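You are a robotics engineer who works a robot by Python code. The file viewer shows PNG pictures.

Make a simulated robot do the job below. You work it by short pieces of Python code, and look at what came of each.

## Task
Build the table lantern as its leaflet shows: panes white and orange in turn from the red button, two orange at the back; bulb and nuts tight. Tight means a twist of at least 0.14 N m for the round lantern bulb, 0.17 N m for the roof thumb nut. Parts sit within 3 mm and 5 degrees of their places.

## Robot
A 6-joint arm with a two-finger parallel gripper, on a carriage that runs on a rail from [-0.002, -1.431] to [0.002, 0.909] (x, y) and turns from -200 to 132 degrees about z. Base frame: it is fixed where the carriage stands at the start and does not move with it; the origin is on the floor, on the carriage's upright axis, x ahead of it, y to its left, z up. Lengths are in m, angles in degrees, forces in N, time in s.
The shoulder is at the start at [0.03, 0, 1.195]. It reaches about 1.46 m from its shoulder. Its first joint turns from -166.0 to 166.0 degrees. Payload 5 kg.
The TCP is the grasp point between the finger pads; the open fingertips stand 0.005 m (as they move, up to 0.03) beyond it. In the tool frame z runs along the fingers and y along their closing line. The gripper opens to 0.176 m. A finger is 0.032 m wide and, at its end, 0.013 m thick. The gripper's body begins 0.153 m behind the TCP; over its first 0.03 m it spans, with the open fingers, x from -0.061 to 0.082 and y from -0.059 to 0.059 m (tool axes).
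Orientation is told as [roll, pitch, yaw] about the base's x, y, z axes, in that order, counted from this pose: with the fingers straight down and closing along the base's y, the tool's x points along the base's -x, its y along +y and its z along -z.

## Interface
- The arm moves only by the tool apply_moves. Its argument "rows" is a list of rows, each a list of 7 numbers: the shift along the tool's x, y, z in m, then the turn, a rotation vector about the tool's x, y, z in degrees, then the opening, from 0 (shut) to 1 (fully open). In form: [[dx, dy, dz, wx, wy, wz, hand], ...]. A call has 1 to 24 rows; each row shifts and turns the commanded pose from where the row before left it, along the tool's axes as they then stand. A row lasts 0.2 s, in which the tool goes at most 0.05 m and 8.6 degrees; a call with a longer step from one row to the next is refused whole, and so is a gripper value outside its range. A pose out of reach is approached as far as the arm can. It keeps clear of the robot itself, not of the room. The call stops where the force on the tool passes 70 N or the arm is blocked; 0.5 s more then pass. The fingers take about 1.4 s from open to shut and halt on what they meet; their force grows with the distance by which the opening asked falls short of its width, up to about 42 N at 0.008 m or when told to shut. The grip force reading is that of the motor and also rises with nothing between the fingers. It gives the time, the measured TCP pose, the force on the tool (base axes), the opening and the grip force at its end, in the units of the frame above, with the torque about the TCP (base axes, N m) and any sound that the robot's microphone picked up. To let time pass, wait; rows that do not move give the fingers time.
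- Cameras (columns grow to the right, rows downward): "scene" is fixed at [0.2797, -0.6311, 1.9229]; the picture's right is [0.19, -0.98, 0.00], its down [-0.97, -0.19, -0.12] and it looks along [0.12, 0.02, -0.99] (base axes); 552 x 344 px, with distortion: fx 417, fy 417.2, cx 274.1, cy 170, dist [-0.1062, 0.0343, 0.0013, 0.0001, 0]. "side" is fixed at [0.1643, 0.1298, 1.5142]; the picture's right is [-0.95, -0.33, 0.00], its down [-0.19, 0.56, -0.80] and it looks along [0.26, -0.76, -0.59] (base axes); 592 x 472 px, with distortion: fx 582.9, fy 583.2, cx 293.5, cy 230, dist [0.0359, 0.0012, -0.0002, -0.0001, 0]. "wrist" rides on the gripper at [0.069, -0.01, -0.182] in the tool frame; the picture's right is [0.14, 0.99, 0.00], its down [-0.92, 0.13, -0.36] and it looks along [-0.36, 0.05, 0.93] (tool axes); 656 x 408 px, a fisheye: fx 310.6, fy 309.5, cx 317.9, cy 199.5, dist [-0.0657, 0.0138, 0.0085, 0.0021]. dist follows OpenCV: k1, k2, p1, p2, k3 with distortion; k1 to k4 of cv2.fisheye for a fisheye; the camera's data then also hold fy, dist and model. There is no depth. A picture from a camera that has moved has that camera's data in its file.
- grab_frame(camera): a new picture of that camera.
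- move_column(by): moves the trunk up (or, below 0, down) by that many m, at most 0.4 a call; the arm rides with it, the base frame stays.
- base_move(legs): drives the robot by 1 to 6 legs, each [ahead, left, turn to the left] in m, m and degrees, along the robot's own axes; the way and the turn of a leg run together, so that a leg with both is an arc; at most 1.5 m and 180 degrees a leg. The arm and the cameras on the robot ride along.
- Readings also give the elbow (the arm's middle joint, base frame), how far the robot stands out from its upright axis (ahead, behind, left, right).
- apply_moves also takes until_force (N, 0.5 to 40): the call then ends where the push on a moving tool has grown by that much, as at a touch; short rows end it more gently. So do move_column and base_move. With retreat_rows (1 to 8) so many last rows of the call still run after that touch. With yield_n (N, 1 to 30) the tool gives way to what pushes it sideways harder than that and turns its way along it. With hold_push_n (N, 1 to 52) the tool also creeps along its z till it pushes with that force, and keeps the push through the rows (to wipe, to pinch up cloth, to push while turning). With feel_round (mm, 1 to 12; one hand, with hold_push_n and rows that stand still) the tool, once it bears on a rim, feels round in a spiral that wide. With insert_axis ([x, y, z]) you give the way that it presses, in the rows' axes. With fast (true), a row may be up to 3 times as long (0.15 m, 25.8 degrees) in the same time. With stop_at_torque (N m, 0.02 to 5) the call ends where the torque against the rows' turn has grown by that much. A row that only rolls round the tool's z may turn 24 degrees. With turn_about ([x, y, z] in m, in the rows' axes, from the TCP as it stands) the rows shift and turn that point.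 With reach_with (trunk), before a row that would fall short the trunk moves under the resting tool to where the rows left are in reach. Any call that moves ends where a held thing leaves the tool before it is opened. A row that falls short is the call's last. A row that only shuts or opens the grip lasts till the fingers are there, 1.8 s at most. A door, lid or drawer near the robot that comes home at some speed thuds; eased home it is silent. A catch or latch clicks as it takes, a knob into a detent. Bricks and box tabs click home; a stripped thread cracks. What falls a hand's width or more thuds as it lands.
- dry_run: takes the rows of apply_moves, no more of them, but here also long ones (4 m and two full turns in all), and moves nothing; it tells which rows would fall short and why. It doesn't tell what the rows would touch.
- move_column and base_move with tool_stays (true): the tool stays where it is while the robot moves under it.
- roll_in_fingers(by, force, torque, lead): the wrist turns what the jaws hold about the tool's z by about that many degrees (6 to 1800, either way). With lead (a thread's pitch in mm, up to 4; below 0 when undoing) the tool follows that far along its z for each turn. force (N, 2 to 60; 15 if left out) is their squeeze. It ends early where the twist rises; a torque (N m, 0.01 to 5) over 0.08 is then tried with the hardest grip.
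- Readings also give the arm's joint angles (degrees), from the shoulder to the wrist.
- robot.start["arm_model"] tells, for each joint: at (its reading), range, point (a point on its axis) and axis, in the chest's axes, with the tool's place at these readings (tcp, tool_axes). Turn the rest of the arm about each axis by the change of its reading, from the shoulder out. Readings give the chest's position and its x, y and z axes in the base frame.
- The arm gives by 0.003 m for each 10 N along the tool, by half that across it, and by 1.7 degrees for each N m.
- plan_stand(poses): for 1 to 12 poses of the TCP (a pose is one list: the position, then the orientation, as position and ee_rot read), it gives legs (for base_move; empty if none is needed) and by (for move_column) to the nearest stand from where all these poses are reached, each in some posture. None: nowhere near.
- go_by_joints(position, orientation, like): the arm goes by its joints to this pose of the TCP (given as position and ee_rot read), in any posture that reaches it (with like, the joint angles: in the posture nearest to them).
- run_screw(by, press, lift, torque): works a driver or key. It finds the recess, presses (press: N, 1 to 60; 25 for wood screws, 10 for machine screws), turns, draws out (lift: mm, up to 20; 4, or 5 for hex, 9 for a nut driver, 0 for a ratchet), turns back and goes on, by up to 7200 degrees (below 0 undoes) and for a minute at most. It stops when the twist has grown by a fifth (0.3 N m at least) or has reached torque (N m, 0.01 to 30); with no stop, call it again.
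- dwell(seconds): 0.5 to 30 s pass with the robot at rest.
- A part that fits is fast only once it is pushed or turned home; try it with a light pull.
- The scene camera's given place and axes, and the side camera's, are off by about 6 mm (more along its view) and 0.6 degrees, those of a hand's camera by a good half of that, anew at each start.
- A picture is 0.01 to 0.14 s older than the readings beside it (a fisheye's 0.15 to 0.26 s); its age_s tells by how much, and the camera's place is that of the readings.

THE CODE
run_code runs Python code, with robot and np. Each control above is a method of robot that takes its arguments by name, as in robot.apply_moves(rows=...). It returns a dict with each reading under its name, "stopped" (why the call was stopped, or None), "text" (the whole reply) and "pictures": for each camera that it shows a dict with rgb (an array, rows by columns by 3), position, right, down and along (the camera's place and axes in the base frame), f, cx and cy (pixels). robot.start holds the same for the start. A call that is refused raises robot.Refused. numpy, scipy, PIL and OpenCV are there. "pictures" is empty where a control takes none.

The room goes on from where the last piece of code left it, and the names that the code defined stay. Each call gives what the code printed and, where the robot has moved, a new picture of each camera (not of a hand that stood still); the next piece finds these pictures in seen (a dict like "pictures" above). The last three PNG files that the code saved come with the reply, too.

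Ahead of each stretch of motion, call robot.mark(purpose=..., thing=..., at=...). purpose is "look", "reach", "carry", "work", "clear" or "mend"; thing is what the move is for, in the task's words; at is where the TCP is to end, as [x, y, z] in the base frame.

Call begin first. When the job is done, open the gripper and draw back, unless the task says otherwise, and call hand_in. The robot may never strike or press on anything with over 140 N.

Request:
begin()

```text
The code runs in /workdir/runs/start0.
time: 0.0
position: [0.1372, -0.8414, 1.102]
ee_rot: [-0.1, 0.0, 0.1]
contact_force: [0.0, 0.3, -0.6]
wrist_torque: [0.0, 0.01, -0.02]
gripper_width: 0.176
grip_force: 0.0
joint angles: [82.8, 38.6, 0.0, 87.3, 0.0, 54.1, -82.8]
elbow: [0.0851, -0.4371, 1.6758]
trunk travel left (down, up): [-0.162, 0.188]
robot x, y, heading: [-0.0002, 0.0011, 0.1]
stands out: [0.247, 0.247, 1.139, 1.661]
chest position: [-0.0002, 0.0002, 1.195]
chest axes: [[1.0, 0.0, 0.0], [0.0, 1.0, 0.0], [0.0, 0.0, 1.0]]
at 0 s; pictures: scene, wrist, side
```

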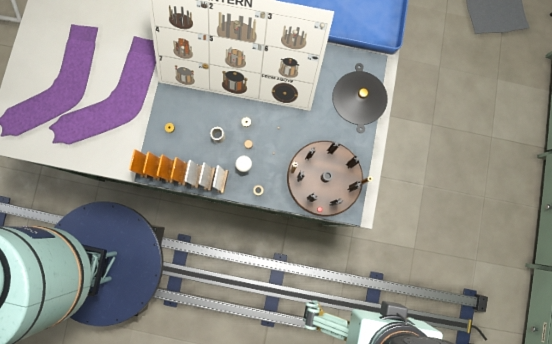

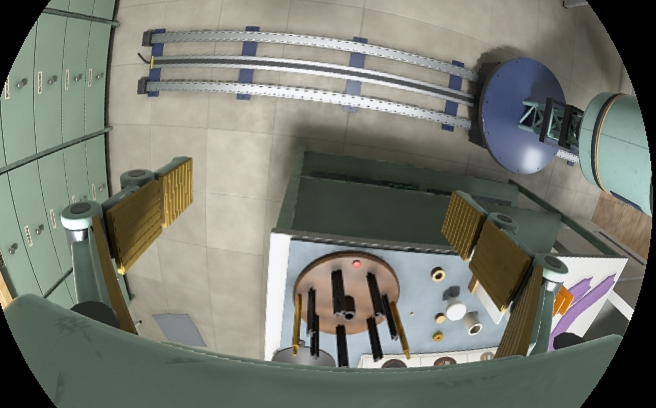

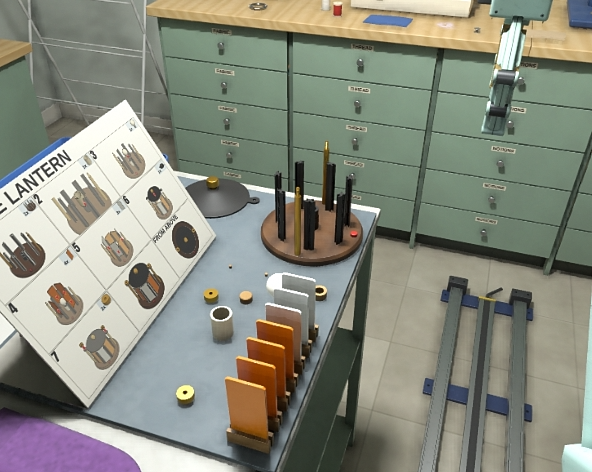

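```python
import cv2, numpy as np
from PIL import Image
print(robot.start.keys())
print(robot.start['arm_model'])
print(robot.start['text'])
P=robot.start['pictures']
for k,v in P.items():
    print(k,{a:b for a,b in v.items() if a!='rgb'})
def crop(p,box,s,name):
    im=p['rgb'] if isinstance(p,dict) else p
    x0,y0,x1,y1=box
    c=cv2.resize(im[y0:y1,x0:x1],None,fx=s,fy=s,interpolation=cv2.INTER_CUBIC)
    Image.fromarray(c).save(name)
crop(P['scene'],(140,0,340,120),6,'a.png')
crop(P['scene'],(120,90,400,230),5,'b.png')
crop(P['side'],(0,90,230,410),4,'c.png')
```

```text
dict_keys(['stopped', 'text', 'time', 'position', 'ee_rot', 'contact_force', 'wrist_torque', 'gripper_width', 'grip_force', 'joint angles', 'elbow', 'trunk travel left (down, up)', 'robot x, y, heading', 'stands out', 'chest position', 'chest axes', 'pictures', 'arm_model'])
{'at': [82.76, 38.58, 0.0, 87.31, 0.0, 54.1, -82.76], 'range': [[-164.0, 164.0], [-84.0, 118.0], [0.0, 0.0], [2.0, 147.0], [-164.0, 164.0], [-115.0, 115.0], [-172.0, 172.0]], 'point': [[0.03, 0.0, -0.178], [0.03, 0.0, 0.0], [0.0453, -0.1206, 0.1523], [0.0855, -0.4368, 0.4797], [0.1041, -0.584, 0.4279], [0.1368, -0.841, 0.2404], [0.1368, -0.841, 0.1704]], 'axis': [[0.0, 0.0, -1.0], [0.992, 0.126, 0.0], [0.0, 0.0, 0.0], [0.992, 0.126, 0.0], [0.102, -0.8036, -0.5863], [0.992, 0.126, 0.0], [0.0, -0.0001, -1.0]], 'slides': [False, False, False, False, False, False, False], 'tcp': [0.1368, -0.841, -0.0926], 'tool_axes': [[-1.0, 0.0, 0.0], [0.0, 1.0, -0.0001], [0.0, -0.0001, -1.0]]}
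time: 0.0
position: [0.1372, -0.8414, 1.102]
ee_rot: [-0.1, 0.0, 0.1]
contact_force: [0.0, 0.3, -0.6]
wrist_torque: [0.0, 0.01, -0.02]
gripper_width: 0.176
grip_force: 0.0
joint angles: [82.8, 38.6, 0.0, 87.3, 0.0, 54.1, -82.8]
elbow: [0.0851, -0.4371, 1.6758]
trunk travel left (down, up): [-0.162, 0.188]
robot x, y, heading: [-0.0002, 0.0011, 0.1]
stands out: [0.247, 0.247, 1.139, 1.661]
chest position: [-0.0002, 0.0002, 1.195]
chest axes: [[1.0, 0.0, 0.0], [0.0, 1.0, 0.0], [0.0, 0.0, 1.0]]
scene {'position': array([ 0.2797, -0.6311,  1.9229]), 'right': array([ 0.188 , -0.9822,  0.    ]), 'down': array([-0.9747, -0.1866, -0.123 ]), 'along': array([ 0.1209,  0.0231, -0.9924]), 'f': 417.0, 'cx': 274.1, 'cy': 170.0, 'fy': 417.2, 'dist': array([-1.062e-01,  3.430e-02,  1.300e-03,  1.000e-04,  0.000e+00]), 'model': 'radial', 'age_s': 0.094}
wrist {'position': array([ 0.0677, -0.8491,  1.2857]), 'right': array([-0.1363,  0.9907, -0.001 ]), 'down': array([0.9233, 0.1273, 0.3624]), 'along': array([ 0.3591,  0.0485, -0.932 ]), 'f': 310.6, 'cx': 317.9, 'cy': 199.5, 'fy': 309.5, 'dist': array([-0.0657,  0.0138,  0.0085,  0.0021]), 'model': 'fisheye', 'age_s': 0.235}
side {'position': array([0.1643, 0.1298, 1.5142]), 'right': array([-0.9457, -0.3251,  0.    ]), 'down': array([-0.193 ,  0.5614, -0.8047]), 'along': array([ 0.2617, -0.761 , -0.5936]), 'f': 582.9, 'cx': 293.5, 'cy': 230.0, 'fy': 583.2, 'dist': array([ 0.0359,  0.0012, -0.0002, -0.0001,  0.    ]), 'model': 'radial', 'age_s': 0.073}
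at 0 s; pictures: a.png, b.png, c.png
```

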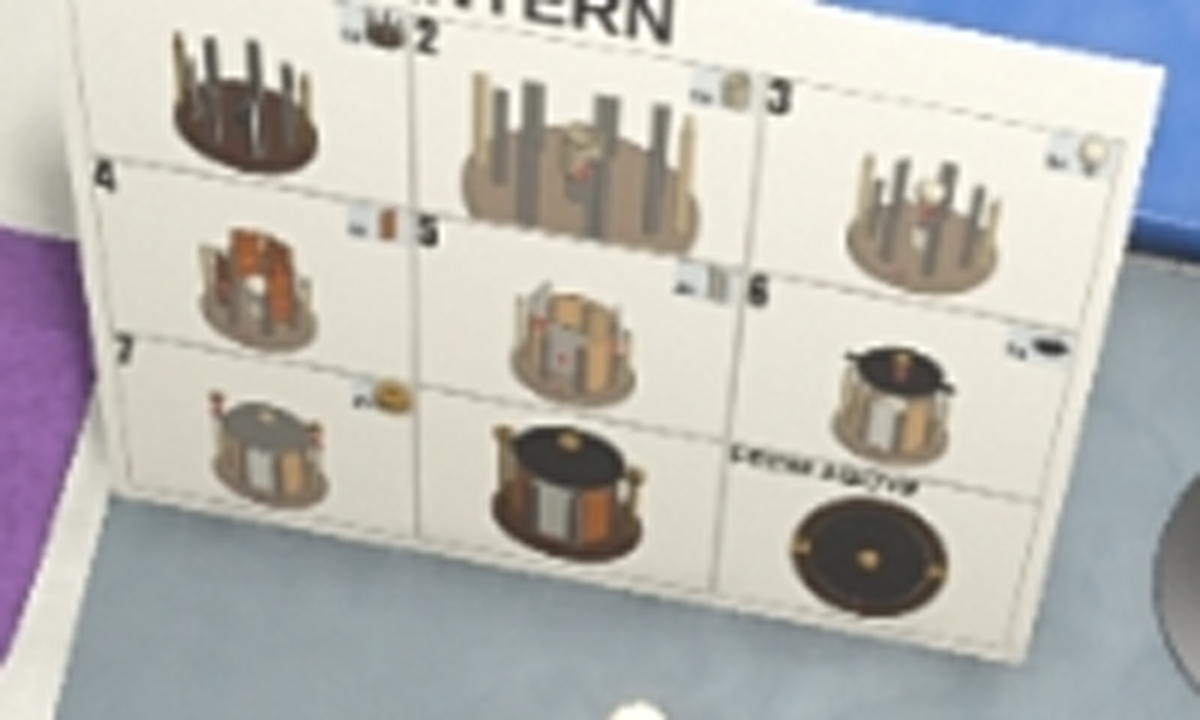

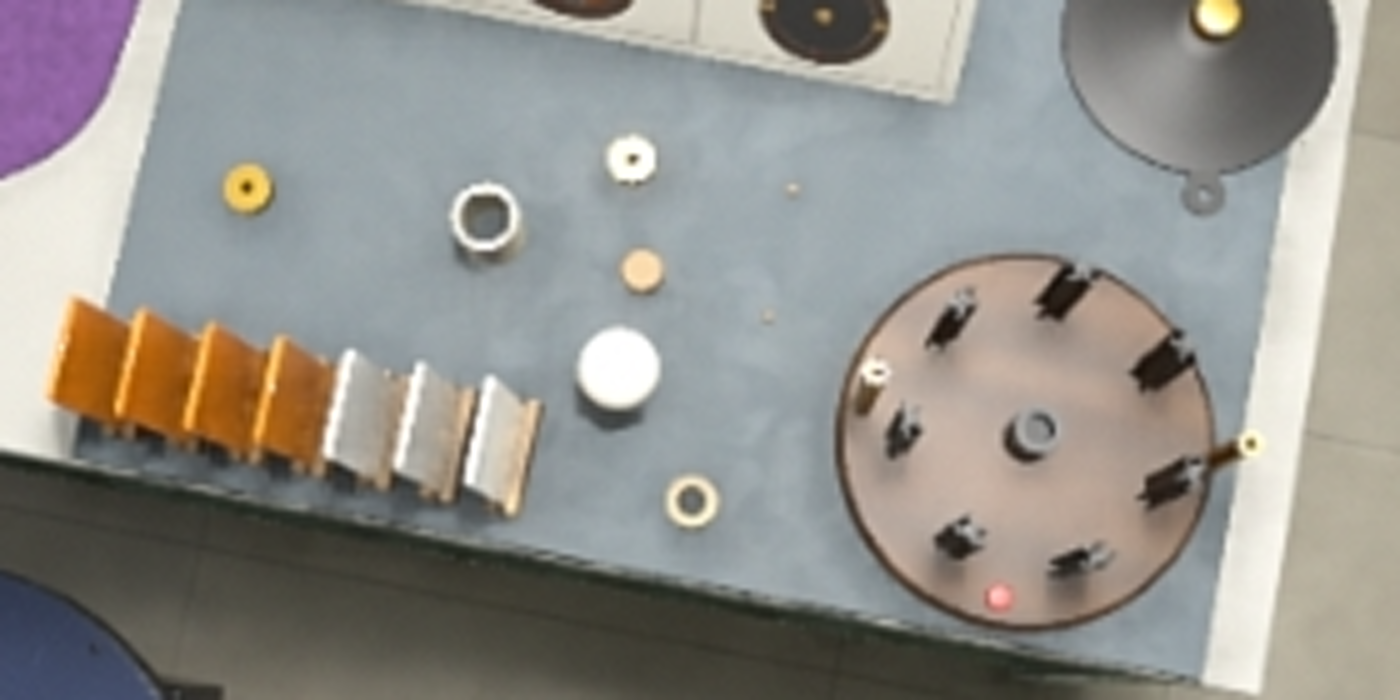

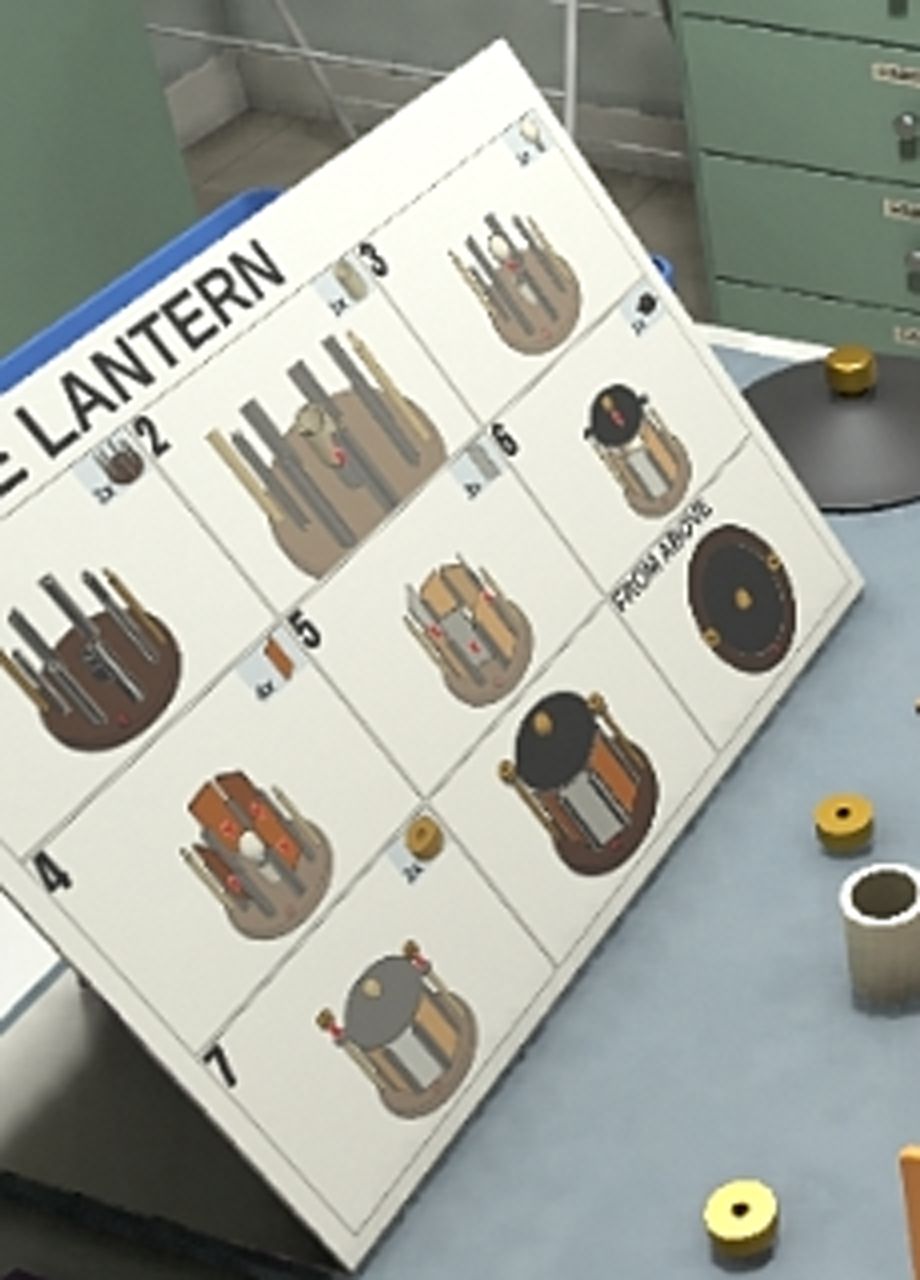

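```python
def avg(cam,n=6):
    L=[robot.grab_frame(camera=cam)['pictures'][cam] for i in range(n)]
    p=dict(L[-1]); p['rgb']=np.clip(np.mean([l['rgb'].astype(float) for l in L],0)+.5,0,255).astype(np.uint8)
    print(cam,np.std(L[0]['rgb'].astype(float)-L[1]['rgb']))
    return p
S0=avg('scene');D0=avg('side');W0=avg('wrist')
crop(D0,(240,130,380,280),7,'a.png')
crop(D0,(160,250,340,460),6,'b.png')
crop(W0,(270,230,510,380),6,'c.png')
```

```text
scene 1.0894909305213567
side 1.1303587235621957
wrist 1.0746790199458802
at 0 s; pictures: a.png, b.png, c.png
```

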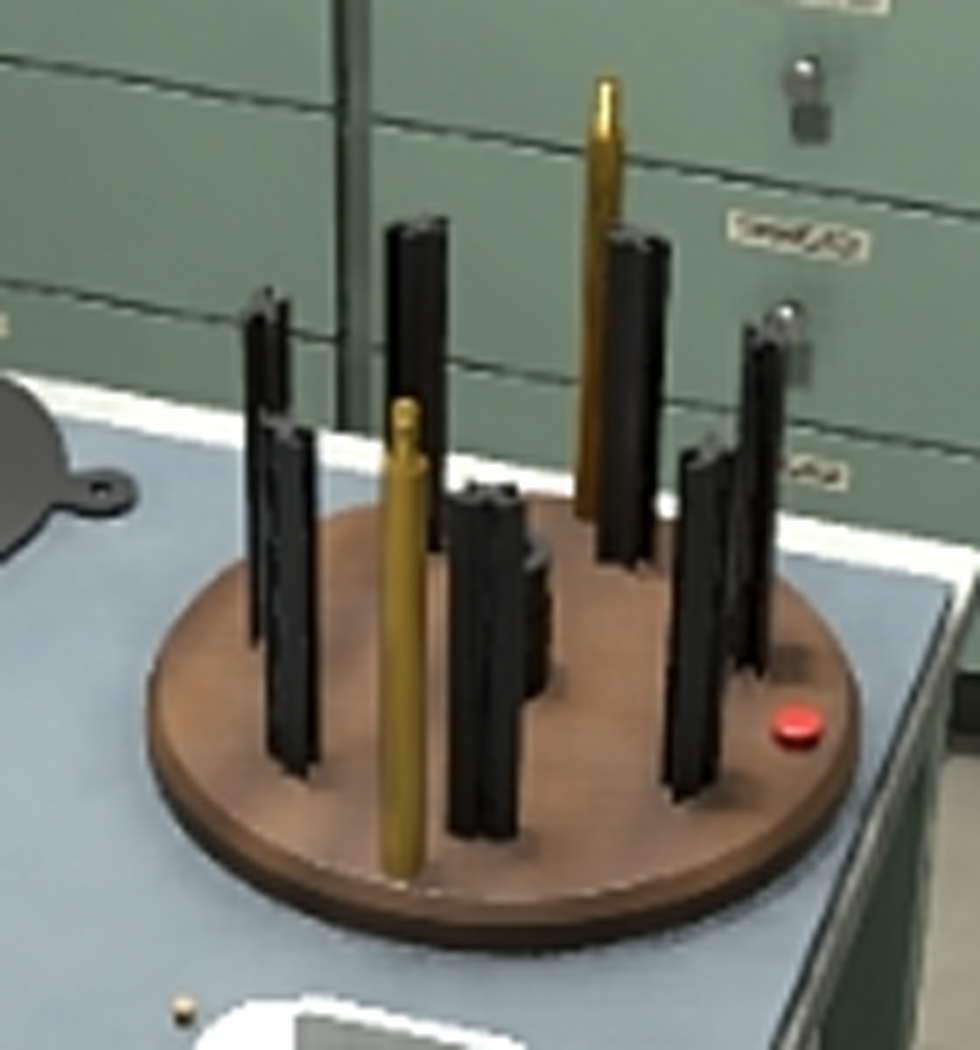

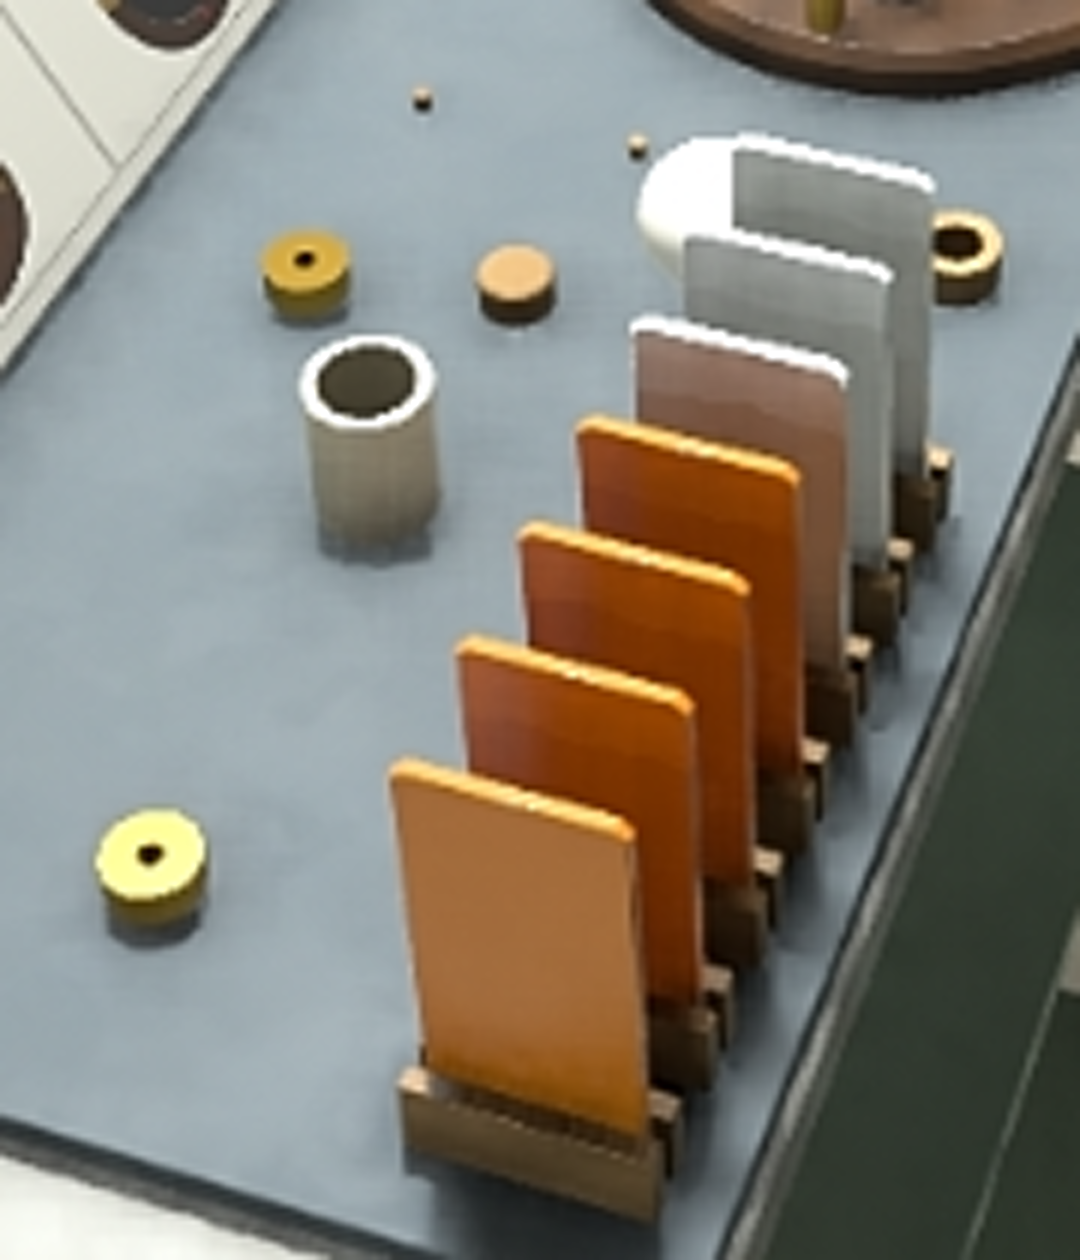

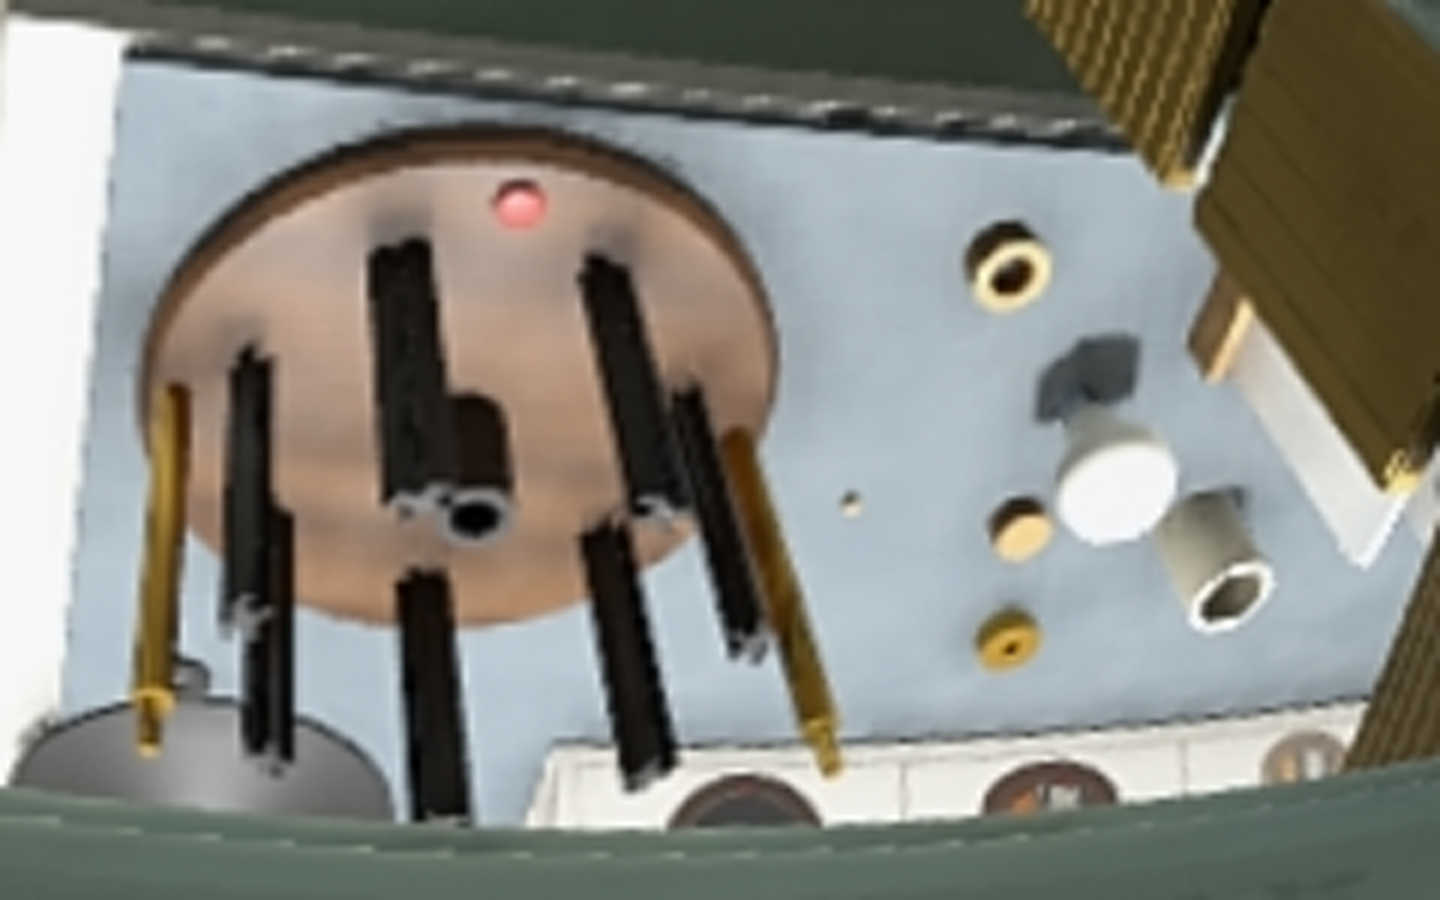

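```python
from scipy.spatial.transform import Rotation as Rot
from scipy.optimize import least_squares
def Kof(p): return np.array([[p['f'],0,p['cx']],[0,p['fy'],p['cy']],[0,0,1.]])
def Rof(p): return np.array([p['right'],p['down'],p['along']])
def proj(p,X):
    X=np.atleast_2d(np.array(X,float)); c=(X-p['position'])@Rof(p).T
    if p['model']=='fisheye':
        r=np.hypot(c[:,0],c[:,1])+1e-12; th=np.arctan2(r,c[:,2]); k=p['dist']
        td=th*(1+k[0]*th**2+k[1]*th**4+k[2]*th**6+k[3]*th**8)
        return np.c_[p['f']*td*c[:,0]/r+p['cx'],p['fy']*td*c[:,1]/r+p['cy']]
    x=c[:,0]/c[:,2];y=c[:,1]/c[:,2];r2=x*x+y*y;k=p['dist']
    s=1+k[0]*r2+k[1]*r2**2+k[4]*r2**3
    return np.c_[p['f']*(x*s+2*k[2]*x*y+k[3]*(r2+2*x*x))+p['cx'],p['fy']*(y*s+k[2]*(r2+2*y*y)+2*k[3]*x*y)+p['cy']]
def ray(p,uv):
    uv=np.array(uv,float).reshape(-1,1,2)
    if p['model']=='fisheye': n=cv2.fisheye.undistortPoints(uv,Kof(p),np.array(p['dist'],float))
    else: n=cv2.undistortPoints(uv,Kof(p),np.array(p['dist'],float))
    d=np.c_[n.reshape(-1,2),np.ones(len(n))]@Rof(p)
    d/=np.linalg.norm(d,axis=1)[:,None]
    return d[0] if len(d)==1 else d
def onz(p,uv,z):
    d=np.atleast_2d(ray(p,uv)); X=p['position']+d*((z-p['position'][2])/d[:,2])[:,None]
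    return X[0] if len(X)==1 else X
def tri(obs):
    A=np.zeros((3,3));b=np.zeros(3)
    for p,uv in obs:
        d=ray(p,uv);M=np.eye(3)-np.outer(d,d);A+=M;b+=M@p['position']
    X=np.linalg.solve(A,b)
    return X,[np.round(proj(p,X)[0]-uv,1) for p,uv in obs]
def U(box,s,x,y): return np.array([box[0]+(x+.5)/s-.5,box[1]+(y+.5)/s-.5])
np.set_printoptions(precision=4,suppress=True,linewidth=150)
sb=lambda x,y:U((120,90),5,x,y); da=lambda x,y:U((240,130),7,x,y); db=lambda x,y:U((160,250),6,x,y); wc=lambda x,y:U((270,230),6,x,y)
F={'button':(sb(999,597),da(798,722),wc(521,207)),
'rodL':(sb(876,372),da(405,403),wc(832,772)),
'rodR':(sb(1252,441),da(607,80),wc(148,750)),
'sleeve':(sb(486,217),db(367,381),wc(1231,596)),
'nutB':(sb(632,159),db(305,259),wc(1010,648)),
'disc':(sb(642,270),db(516,271),wc(1024,537)),
'ring':(sb(692,501),db(957,242),wc(1012,275)),
'ball1':(sb(768,317),db(638,147),wc(851,503)),
'ball2':(sb(792,189),db(422,99),None),
'nutA':(sb(247,187),db(150,854),None),
'socket':(sb(1036,430),None,wc(476,515)),
'ear':(sb(1203,195),da(100,488),None),
'bulb':(sb(619,368),None,wc(1116,490)),
}
for k,(a,b,c) in F.items():
    obs=[(p,u) for p,u in zip((S0,D0,W0),(a,b,c)) if u is not None]
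    print(k,*tri(obs))
```

```text
button [ 0.3391 -0.7431  0.8547] [array([ 2.1, -2.1]), array([2.6, 1. ]), array([ 2.6, -0. ])]
rodL [ 0.4222 -0.6557  0.9915] [array([ 1.9, -2.8]), array([2.9, 0.9]), array([ 2.6, -0.6])]
rodR [ 0.423  -0.8298  0.9917] [array([ 2.4, -2.5]), array([2.7, 0.4]), array([ 3.6, -0.7])]
sleeve [ 0.4784 -0.4473  0.8739] [array([ 1.6, -1.5]), array([1.9, 1.6]), array([1.5, 0.1])]
nutB [ 0.5292 -0.5119  0.8451] [array([ 1.6, -1.5]), array([1.9, 1.4]), array([1.6, 0. ])]
disc [ 0.4722 -0.5289  0.8428] [array([ 1.7, -1.7]), array([2.1, 1.4]), array([ 1.8, -0. ])]
ring [ 0.3579 -0.5789  0.8443] [array([ 2. , -1.8]), array([2.3, 1.5]), array([2.1, 0.1])]
ball1 [ 0.4622 -0.5986  0.8348] [array([ 1.8, -1.9]), array([2.3, 1.1]), array([ 2. , -0.2])]
ball2 [ 0.5293 -0.5935  0.8407] [array([-0.1, -1.6]), array([2.2, 0.4])]
nutA [ 0.4725 -0.3115  0.854 ] [array([-0.1, -1. ]), array([1.7, 0.3])]
socket [ 0.4181 -0.7432  0.8953] [array([ 2.1, -0.6]), array([ 2.9, -1. ])]
ear [ 0.5692 -0.809   0.8407] [array([-0.1, -2.1]), array([2.5, 0.5])]
bulb [ 0.4123 -0.5313  0.8825] [array([ 1.7, -1.1]), array([ 2.2, -1.4])]
at 0 s; pictures: none, as the robot has not moved
```

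```python
crop(D0,(450,0,592,160),6,'a.png')
crop(W0,(0,130,330,400),4,'b.png')
# rectify leaflet
sc=lambda x,y:U((0,90),4,x,y); sa=lambda x,y:U((140,0),6,x,y)
BL,_=tri([(S0,sa(112,497)),(D0,sc(352,1268))]);BR,_=tri([(S0,sa(1022,662)),(D0,sc(862,585))]);TR,_=tri([(S0,sa(1162,68)),(D0,sc(503,40))])
print(BL,BR,TR)
Wd,H=1500,1050
g=np.stack(np.meshgrid(np.linspace(0,1,Wd),np.linspace(1,0,H)),-1).reshape(-1,2)
X=BL+g[:,:1]*(BR-BL)+g[:,1:]*(TR-BR)
uv=proj(D0,X).reshape(H,Wd,2).astype(np.float32)
Image.fromarray(cv2.remap(D0['rgb'],uv[...,0],uv[...,1],cv2.INTER_CUBIC)).save('c.png')
```

```text
[ 0.5887 -0.2522  0.8474] [ 0.5932 -0.6683  0.8394] [ 0.7439 -0.6709  1.0948]
at 0 s; pictures: a.png, b.png, c.png
```

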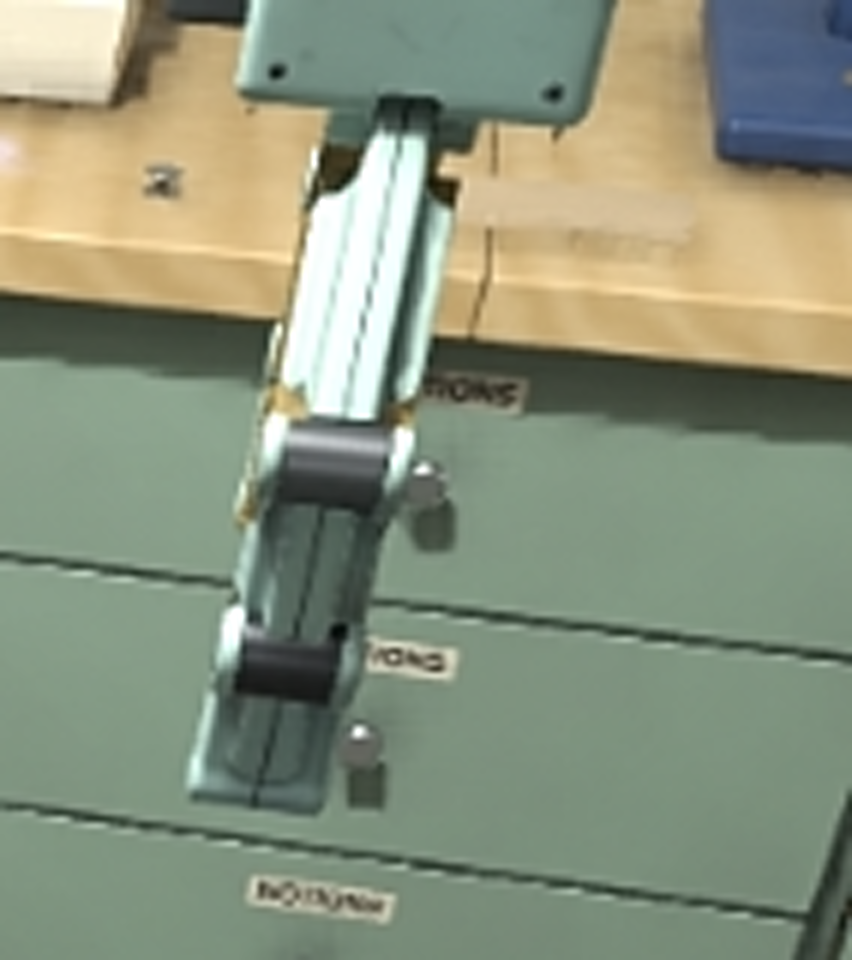

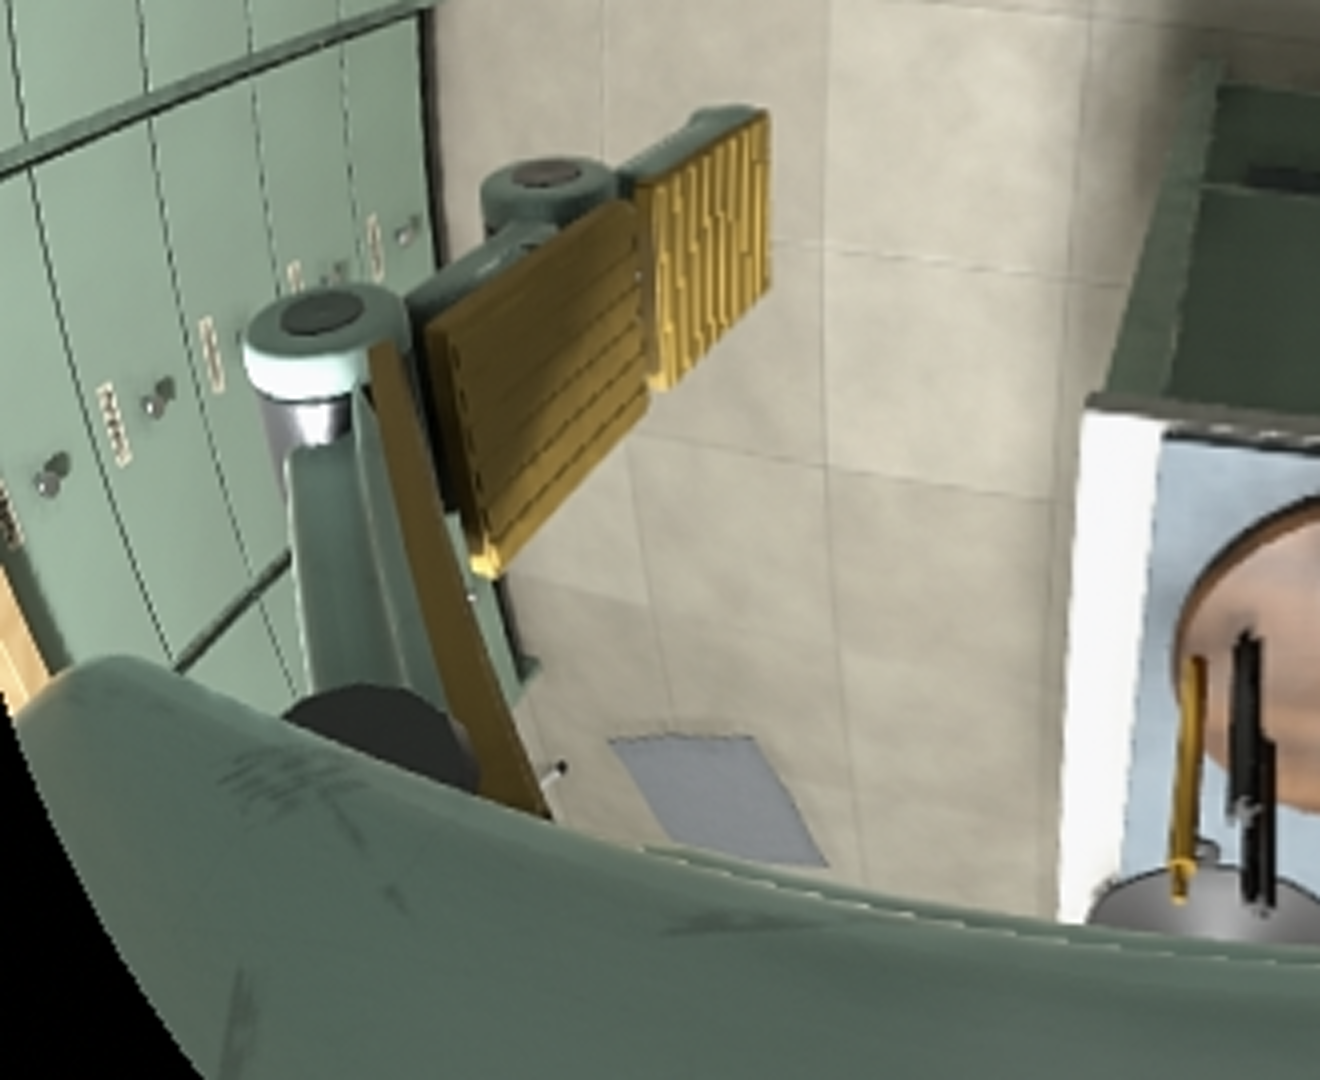

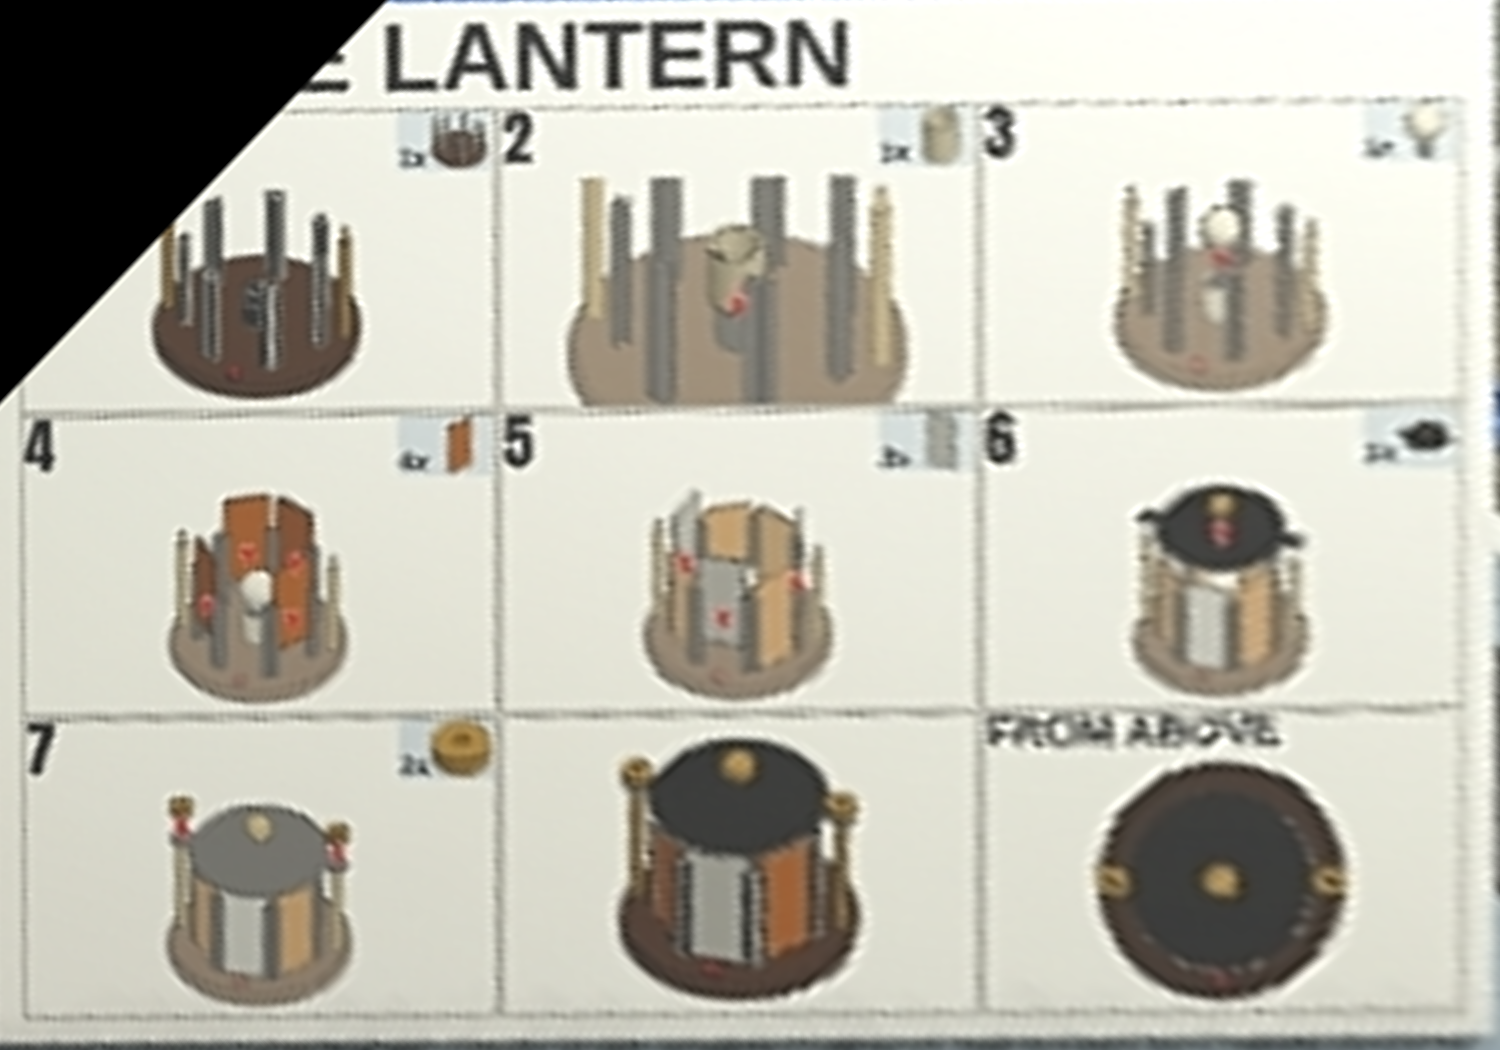

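```python
R0=np.diag([-1.,1,-1])
def Rtool(rpy): return Rot.from_euler('xyz',rpy,degrees=True).as_matrix()@R0
def rpy_of(R): return Rot.from_matrix(R@R0.T).as_euler('xyz',degrees=True)
last=robot.start
def toolpt(p,r,uv,x=0.016,ax=0):
    R=Rtool(r['ee_rot']);o=R.T@(p['position']-np.array(r['position']));d=R.T@ray(p,uv)
    return o+d*(x-o[ax])/d[ax]
wb=lambda x,y:U((0,130),4,x,y)
for n,(x,y),xx in [('tip in',(768,110),.016),('tip out',(700,112),.016),('pad base',(648,186),.016),('kn1',(548,174),.018),('kn1 out',(484,186),.018),('mid a',(630,203),.016),('mid b',(440,328),.016),('kn2',(322,312),.018),('kn2 out',(246,332),.018),('prox',(385,345),.016)]:
    print(n,toolpt(W0,last,wb(x,y),xx))
for n,uv in [('R tip',(451.5,190.5))]: print(n,toolpt(W0,last,uv))
r=robot.grab_frame(camera='wrist');print(r.keys());print(r['text'])
# pane tops
pt={'o1':(sb(64,349),db(514,797)),'o2':(sb(130,362),db(577,672)),'o3':(sb(200,375),db(635,556)),'o4':(sb(270,388),db(690,447)),'w1':(sb(340,401),db(740,346)),'w2':(sb(411,414),db(790,252)),'w3':(sb(482,427),db(835,160))}
for k,(a,b) in pt.items(): print(k,*tri([(S0,a),(D0,b)]))
print(robot.plan_stand(poses=[[0.37,-0.28,0.95,0,0,0],[0.37,-0.28,1.12,0,0,0],[0.47,-0.31,0.86,0,0,0],[0.66,-0.81,0.9,0,0,0],[0.42,-0.74,1.15,0,0,0]]))
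```

```text
tip in [ 0.016  -0.0847  0.0036]
tip out [ 0.016  -0.0954 -0.0015]
pad base [ 0.016  -0.0857 -0.0393]
kn1 [ 0.018  -0.0994 -0.0447]
kn1 out [ 0.018  -0.1059 -0.0522]
mid a [ 0.016  -0.0848 -0.0464]
mid b [ 0.016  -0.0871 -0.0885]
kn2 [ 0.018  -0.1007 -0.0939]
kn2 out [ 0.018  -0.1065 -0.1013]
prox [ 0.016  -0.0909 -0.0943]
R tip [0.016  0.0934 0.0049]
dict_keys(['stopped', 'text', 'taken', 'pictures'])
taken
o1 [ 0.3611 -0.2748  0.9615] [array([-0.1, -1. ]), array([1.9, 0.3])]
o2 [ 0.361  -0.3077  0.962 ] [array([-0.1, -1. ]), array([1.9, 0.3])]
o3 [ 0.3614 -0.3417  0.9611] [array([-0. , -1.1]), array([1.9, 0.3])]
o4 [ 0.3617 -0.3756  0.9606] [array([-0. , -1.1]), array([1.8, 0.3])]
w1 [ 0.3621 -0.4093  0.96  ] [array([-0. , -1.2]), array([1.9, 0.3])]
w2 [ 0.3622 -0.4434  0.9592] [array([-0. , -1.1]), array([1.6, 0.2])]
w3 [ 0.3625 -0.4774  0.9596] [array([-0. , -1.1]), array([1.6, 0.2])]
{'stopped': None, 'text': 'legs: []\nby: 0.0', 'legs': [], 'by': 0.0, 'pictures': {}}
at 0 s; pictures: scene, wrist, side
```

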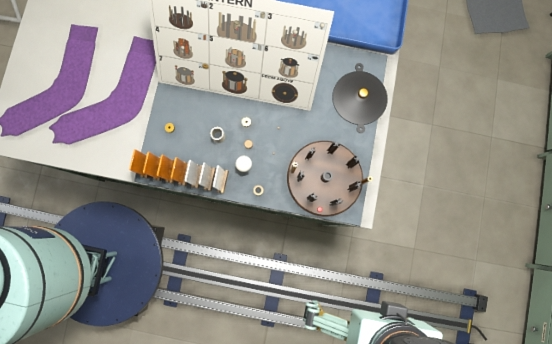

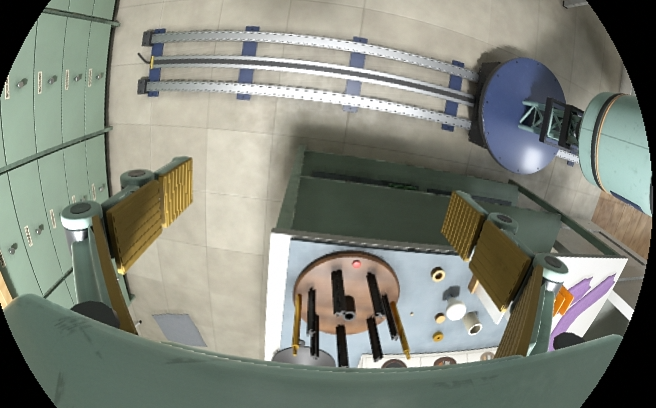

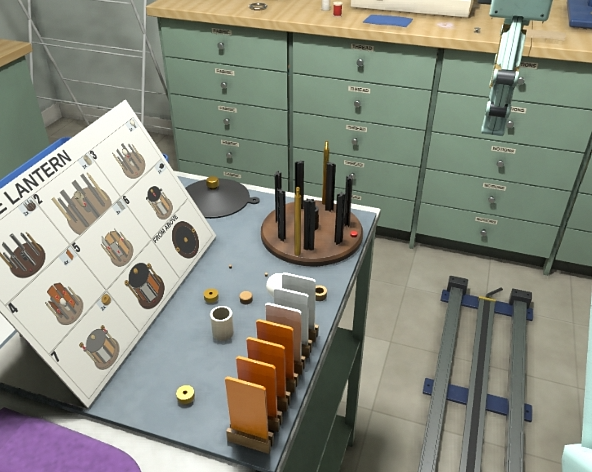

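```python
from scipy.spatial.transform import Slerp
WMAX=0.176
st={'r':robot.start,'open':WMAX}
VIEWS={'W0':(W0,robot.start)}
def show(r):
    print('t',r['time'],'pos',r['position'],'rot',r['ee_rot'],'F',r['contact_force'],'T',r['wrist_torque'],'w',r['gripper_width'],'g',r['grip_force'],'j',r['joint angles'],'stop',r['stopped'])
    std={'stopped','text','time','position','ee_rot','contact_force','wrist_torque','gripper_width','grip_force','joint angles','elbow','trunk travel left (down, up)','robot x, y, heading','stands out','chest position','chest axes','pictures'}
    for l in r['text'].split('\n'):
        if l.split(':')[0] not in std: print('   |',l)
def cur(): return np.array(st['r']['position'],float),Rtool(st['r']['ee_rot'])
def torows(poses,p=None,R=None):
    if p is None: p,R=cur()
    rows=[]
    for q,Q,w in poses:
        rows.append([*(R.T@(q-p)),*Rot.from_matrix(R.T@Q).as_rotvec(degrees=True),float(np.clip(w/WMAX,0,1))]);p,R=q,Q
    return [[float(x) for x in r] for r in rows]
def plan(pts,rot=None,w=None,step=0.045,rad=0.04,rspan=(0,1),wspan=(0,.6),astep=8.0,acc=0.018):
    p0,Ra=cur(); Rb=Ra if rot is None else (Rtool([0,0,rot]) if np.isscalar(rot) else Rtool(rot))
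    Pn=[p0]+[np.array(q,float) for q in pts]; D=[p0]
    for i in range(1,len(Pn)-1):
        a,b,c=Pn[i-1],Pn[i],Pn[i+1];la=np.linalg.norm(b-a);lc=np.linalg.norm(c-b)
        ra=min(rad,la*(.9 if i==1 else .5));rc=min(rad*1.5,lc*(.9 if i==len(Pn)-2 else .5))
        if i==len(Pn)-2: rc=min(rc,rad)
        s=b+(a-b)/la*ra;e=b+(c-b)/lc*rc
        D+= [(1-t)**2*s+2*t*(1-t)*b+t*t*e for t in np.linspace(0,1,15)]
    D.append(Pn[-1]);D=np.array(D);s=np.r_[0,np.cumsum(np.linalg.norm(np.diff(D,axis=0),axis=1)+1e-9)];L=s[-1]
    u=np.linspace(0,1,600);Q=np.c_[[np.interp(u*L,s,D[:,k]) for k in range(3)]].T
    rv=Rot.from_matrix(Rb@Ra.T).as_rotvec();ang=np.degrees(np.linalg.norm(rv))
    fr=np.clip((u-rspan[0])/(rspan[1]-rspan[0]),0,1)
    ds=np.maximum(L*np.diff(u),np.diff(fr)*ang/astep*step);S=np.r_[0,np.cumsum(ds)];m=(S[1:]+S[:-1])/2
    v=np.minimum(step,np.sqrt(2*acc*np.minimum(m,S[-1]-m))+1e-5)
    T=np.r_[0,np.cumsum(ds/v)];n=max(1,int(np.ceil(T[-1])))
    uu=np.interp(np.arange(1,n+1)/n*T[-1],T,u);w0=st['open'];w=w0 if w is None else w
    out=[]
    for x in uu:
        f=np.clip((x-rspan[0])/(rspan[1]-rspan[0]),0,1)
        out.append((np.array([np.interp(x,u,Q[:,k]) for k in range(3)]),Rot.from_rotvec(rv*f).as_matrix()@Ra,w if x>=wspan[0] else w0))
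    return out
def run(rows,quiet=False,**kw):
    for i in range(0,len(rows),24):
        r=robot.apply_moves(rows=rows[i:i+24],**kw);st['r']=r;st['open']=rows[i:i+24][-1][6]*WMAX
        if r['stopped']: break
    if not quiet: show(r)
    return r
def go(pts,rot=None,w=None,kw={},**k):
    return run(torows(plan(pts,rot,w,**k)),**kw)
def grip(w,n=1): return run([[0,0,0,0,0,0,w/WMAX]]*n)
def avg(cam,n=4):
    L=[robot.grab_frame(camera=cam)['pictures'][cam] for i in range(n+1)][1:]
    p=dict(L[-1]); p['rgb']=np.clip(np.mean([l['rgb'].astype(float) for l in L],0)+.5,0,255).astype(np.uint8)
    return p
EXT={}
def snap(name):
    p=avg('wrist');VIEWS[name]=(p,st['r']);EXT[name]=(avg('scene',2),avg('side',2))
    q,R=cur();print('cam in tool',R.T@(p['position']-q),R.T@p['along'],R.T@p['right'])
    return p
robot.mark(purpose='reach',thing='sleeve',at=[0.478,-0.449,0.888])
go([[0.33,-0.65,1.06]],rot=0,w=0.056)
W1=snap('W1')
crop(W1,(170,130,500,370),4,'a.png')
```

```text
t 2.3 pos [0.3303, -0.6517, 1.0625] rot [-0.1, 0.2, -0.1] F [-0.2, 0.2, -1.2] T [0.02, 0.01, 0.0] w 0.0555 g 0.0 j [65.1, 31.5, 0.0, 108.2, -0.4, 40.3, -64.7] stop None
   | joints allow a turn about the tool's z of: [230.0, -100.0]
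cam in tool [ 0.0683 -0.0075 -0.1838] [-0.3591  0.0488  0.9321] [0.1366 0.9906 0.0007]
at 2 s; pictures: scene, wrist, side, a.png
```

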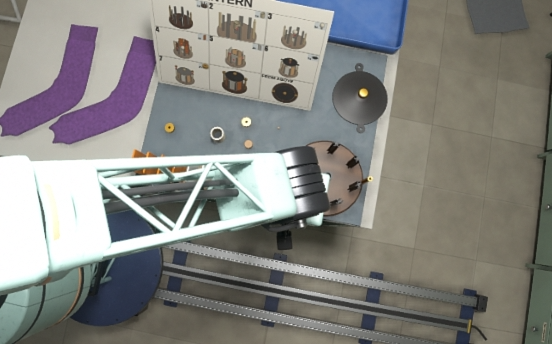

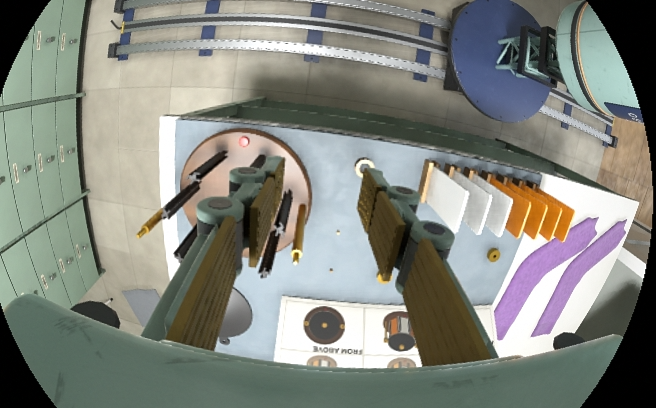

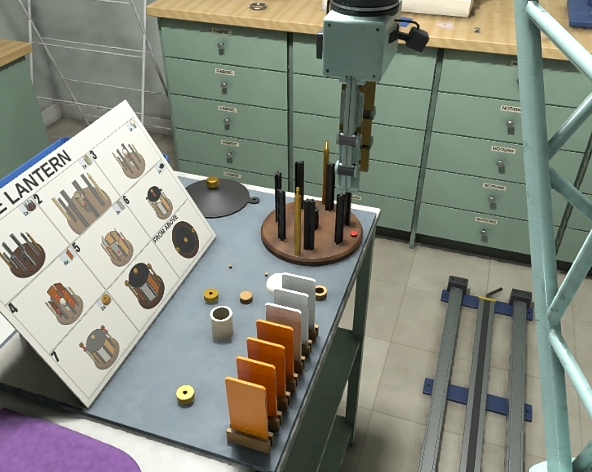

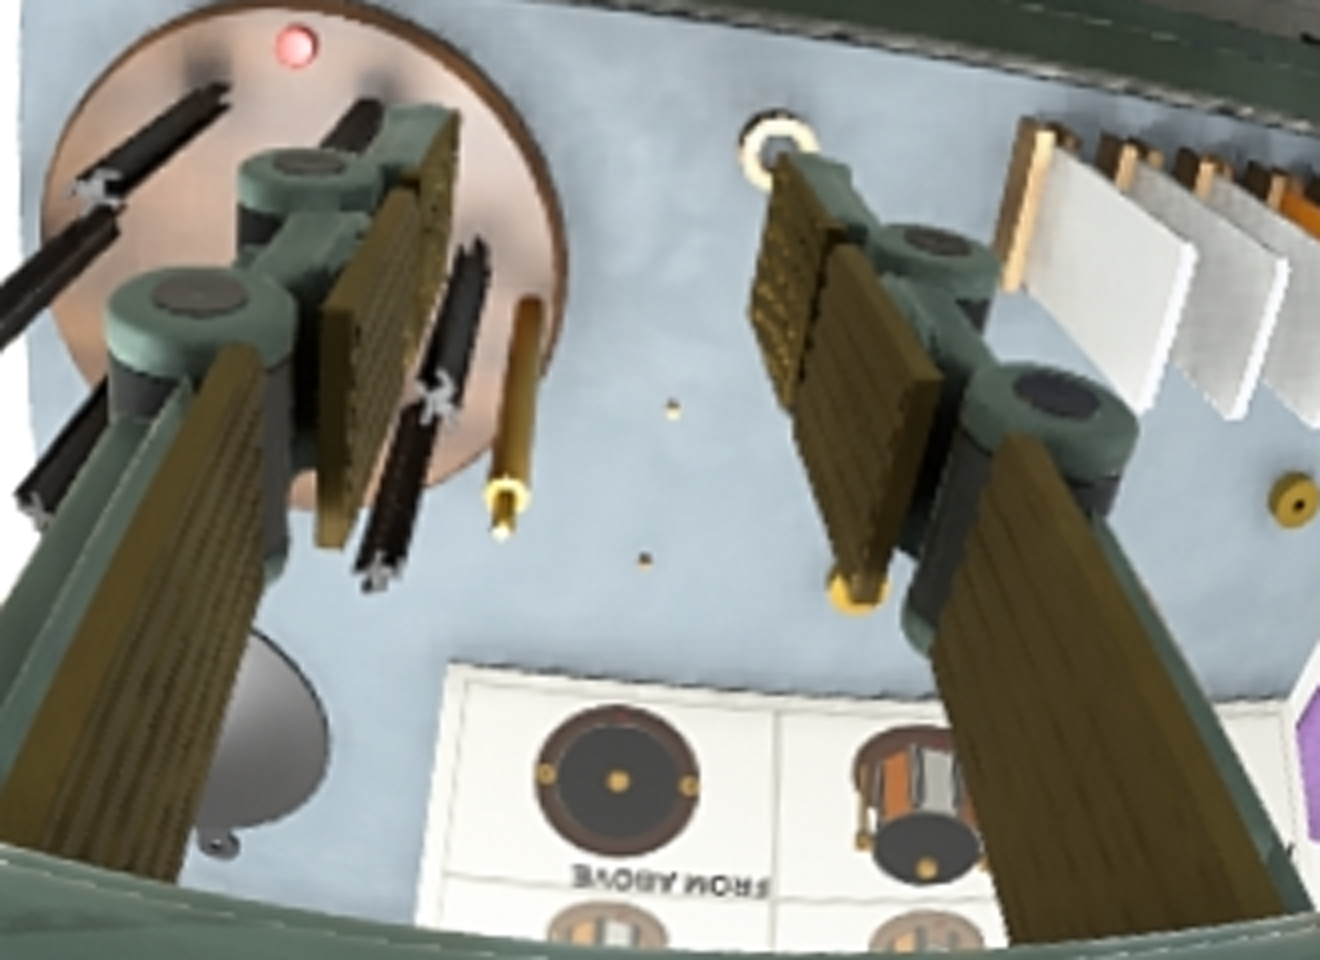

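```python
go([[0.476,-0.451,1.0],[0.476,-0.451,0.94]],rot=0)
W2=snap('W2')
crop(W2,(190,60,490,300),4,'a.png')
print(W2['position'],st['r']['pictures']['wrist']['position'] if 'wrist' in st['r']['pictures'] else None)
print(st['r']['text'])
```

```text
t 4.8 pos [0.4759, -0.4485, 0.9401] rot [0.0, -0.1, -0.1] F [-0.4, -0.8, 0.4] T [-0.01, 0.0, -0.01] w 0.0555 g 0.0 j [45.1, 36.0, 0.0, 122.5, -0.1, 21.5, -44.9] stop None
   | joints allow a turn about the tool's z of: [220.0, -120.0]
cam in tool [ 0.0676 -0.0079 -0.1835] [-0.3569  0.0508  0.9328] [ 0.1392  0.9903 -0.0007]
[ 0.408  -0.4563  1.1235] None
time: 4.8
position: [0.4759, -0.4485, 0.9401]
ee_rot: [0.0, -0.1, -0.1]
contact_force: [-0.4, -0.8, 0.4]
wrist_torque: [-0.01, 0.0, -0.01]
gripper_width: 0.0555
grip_force: 0.0
joint angles: [45.1, 36.0, 0.0, 122.5, -0.1, 21.5, -44.9]
elbow: [0.3238, -0.299, 1.6926]
joints allow a turn about the tool's z of: [220.0, -120.0]
trunk travel left (down, up): [-0.162, 0.188]
robot x, y, heading: [-0.0002, 0.0011, 0.1]
stands out: [0.547, 0.247, 1.139, 1.661]
chest position: [-0.0003, 0.0003, 1.1951]
chest axes: [[1.0, 0.0, 0.0001], [0.0, 1.0, -0.0001], [-0.0001, 0.0001, 1.0]]
at 5 s; pictures: scene, wrist, side, a.png
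```

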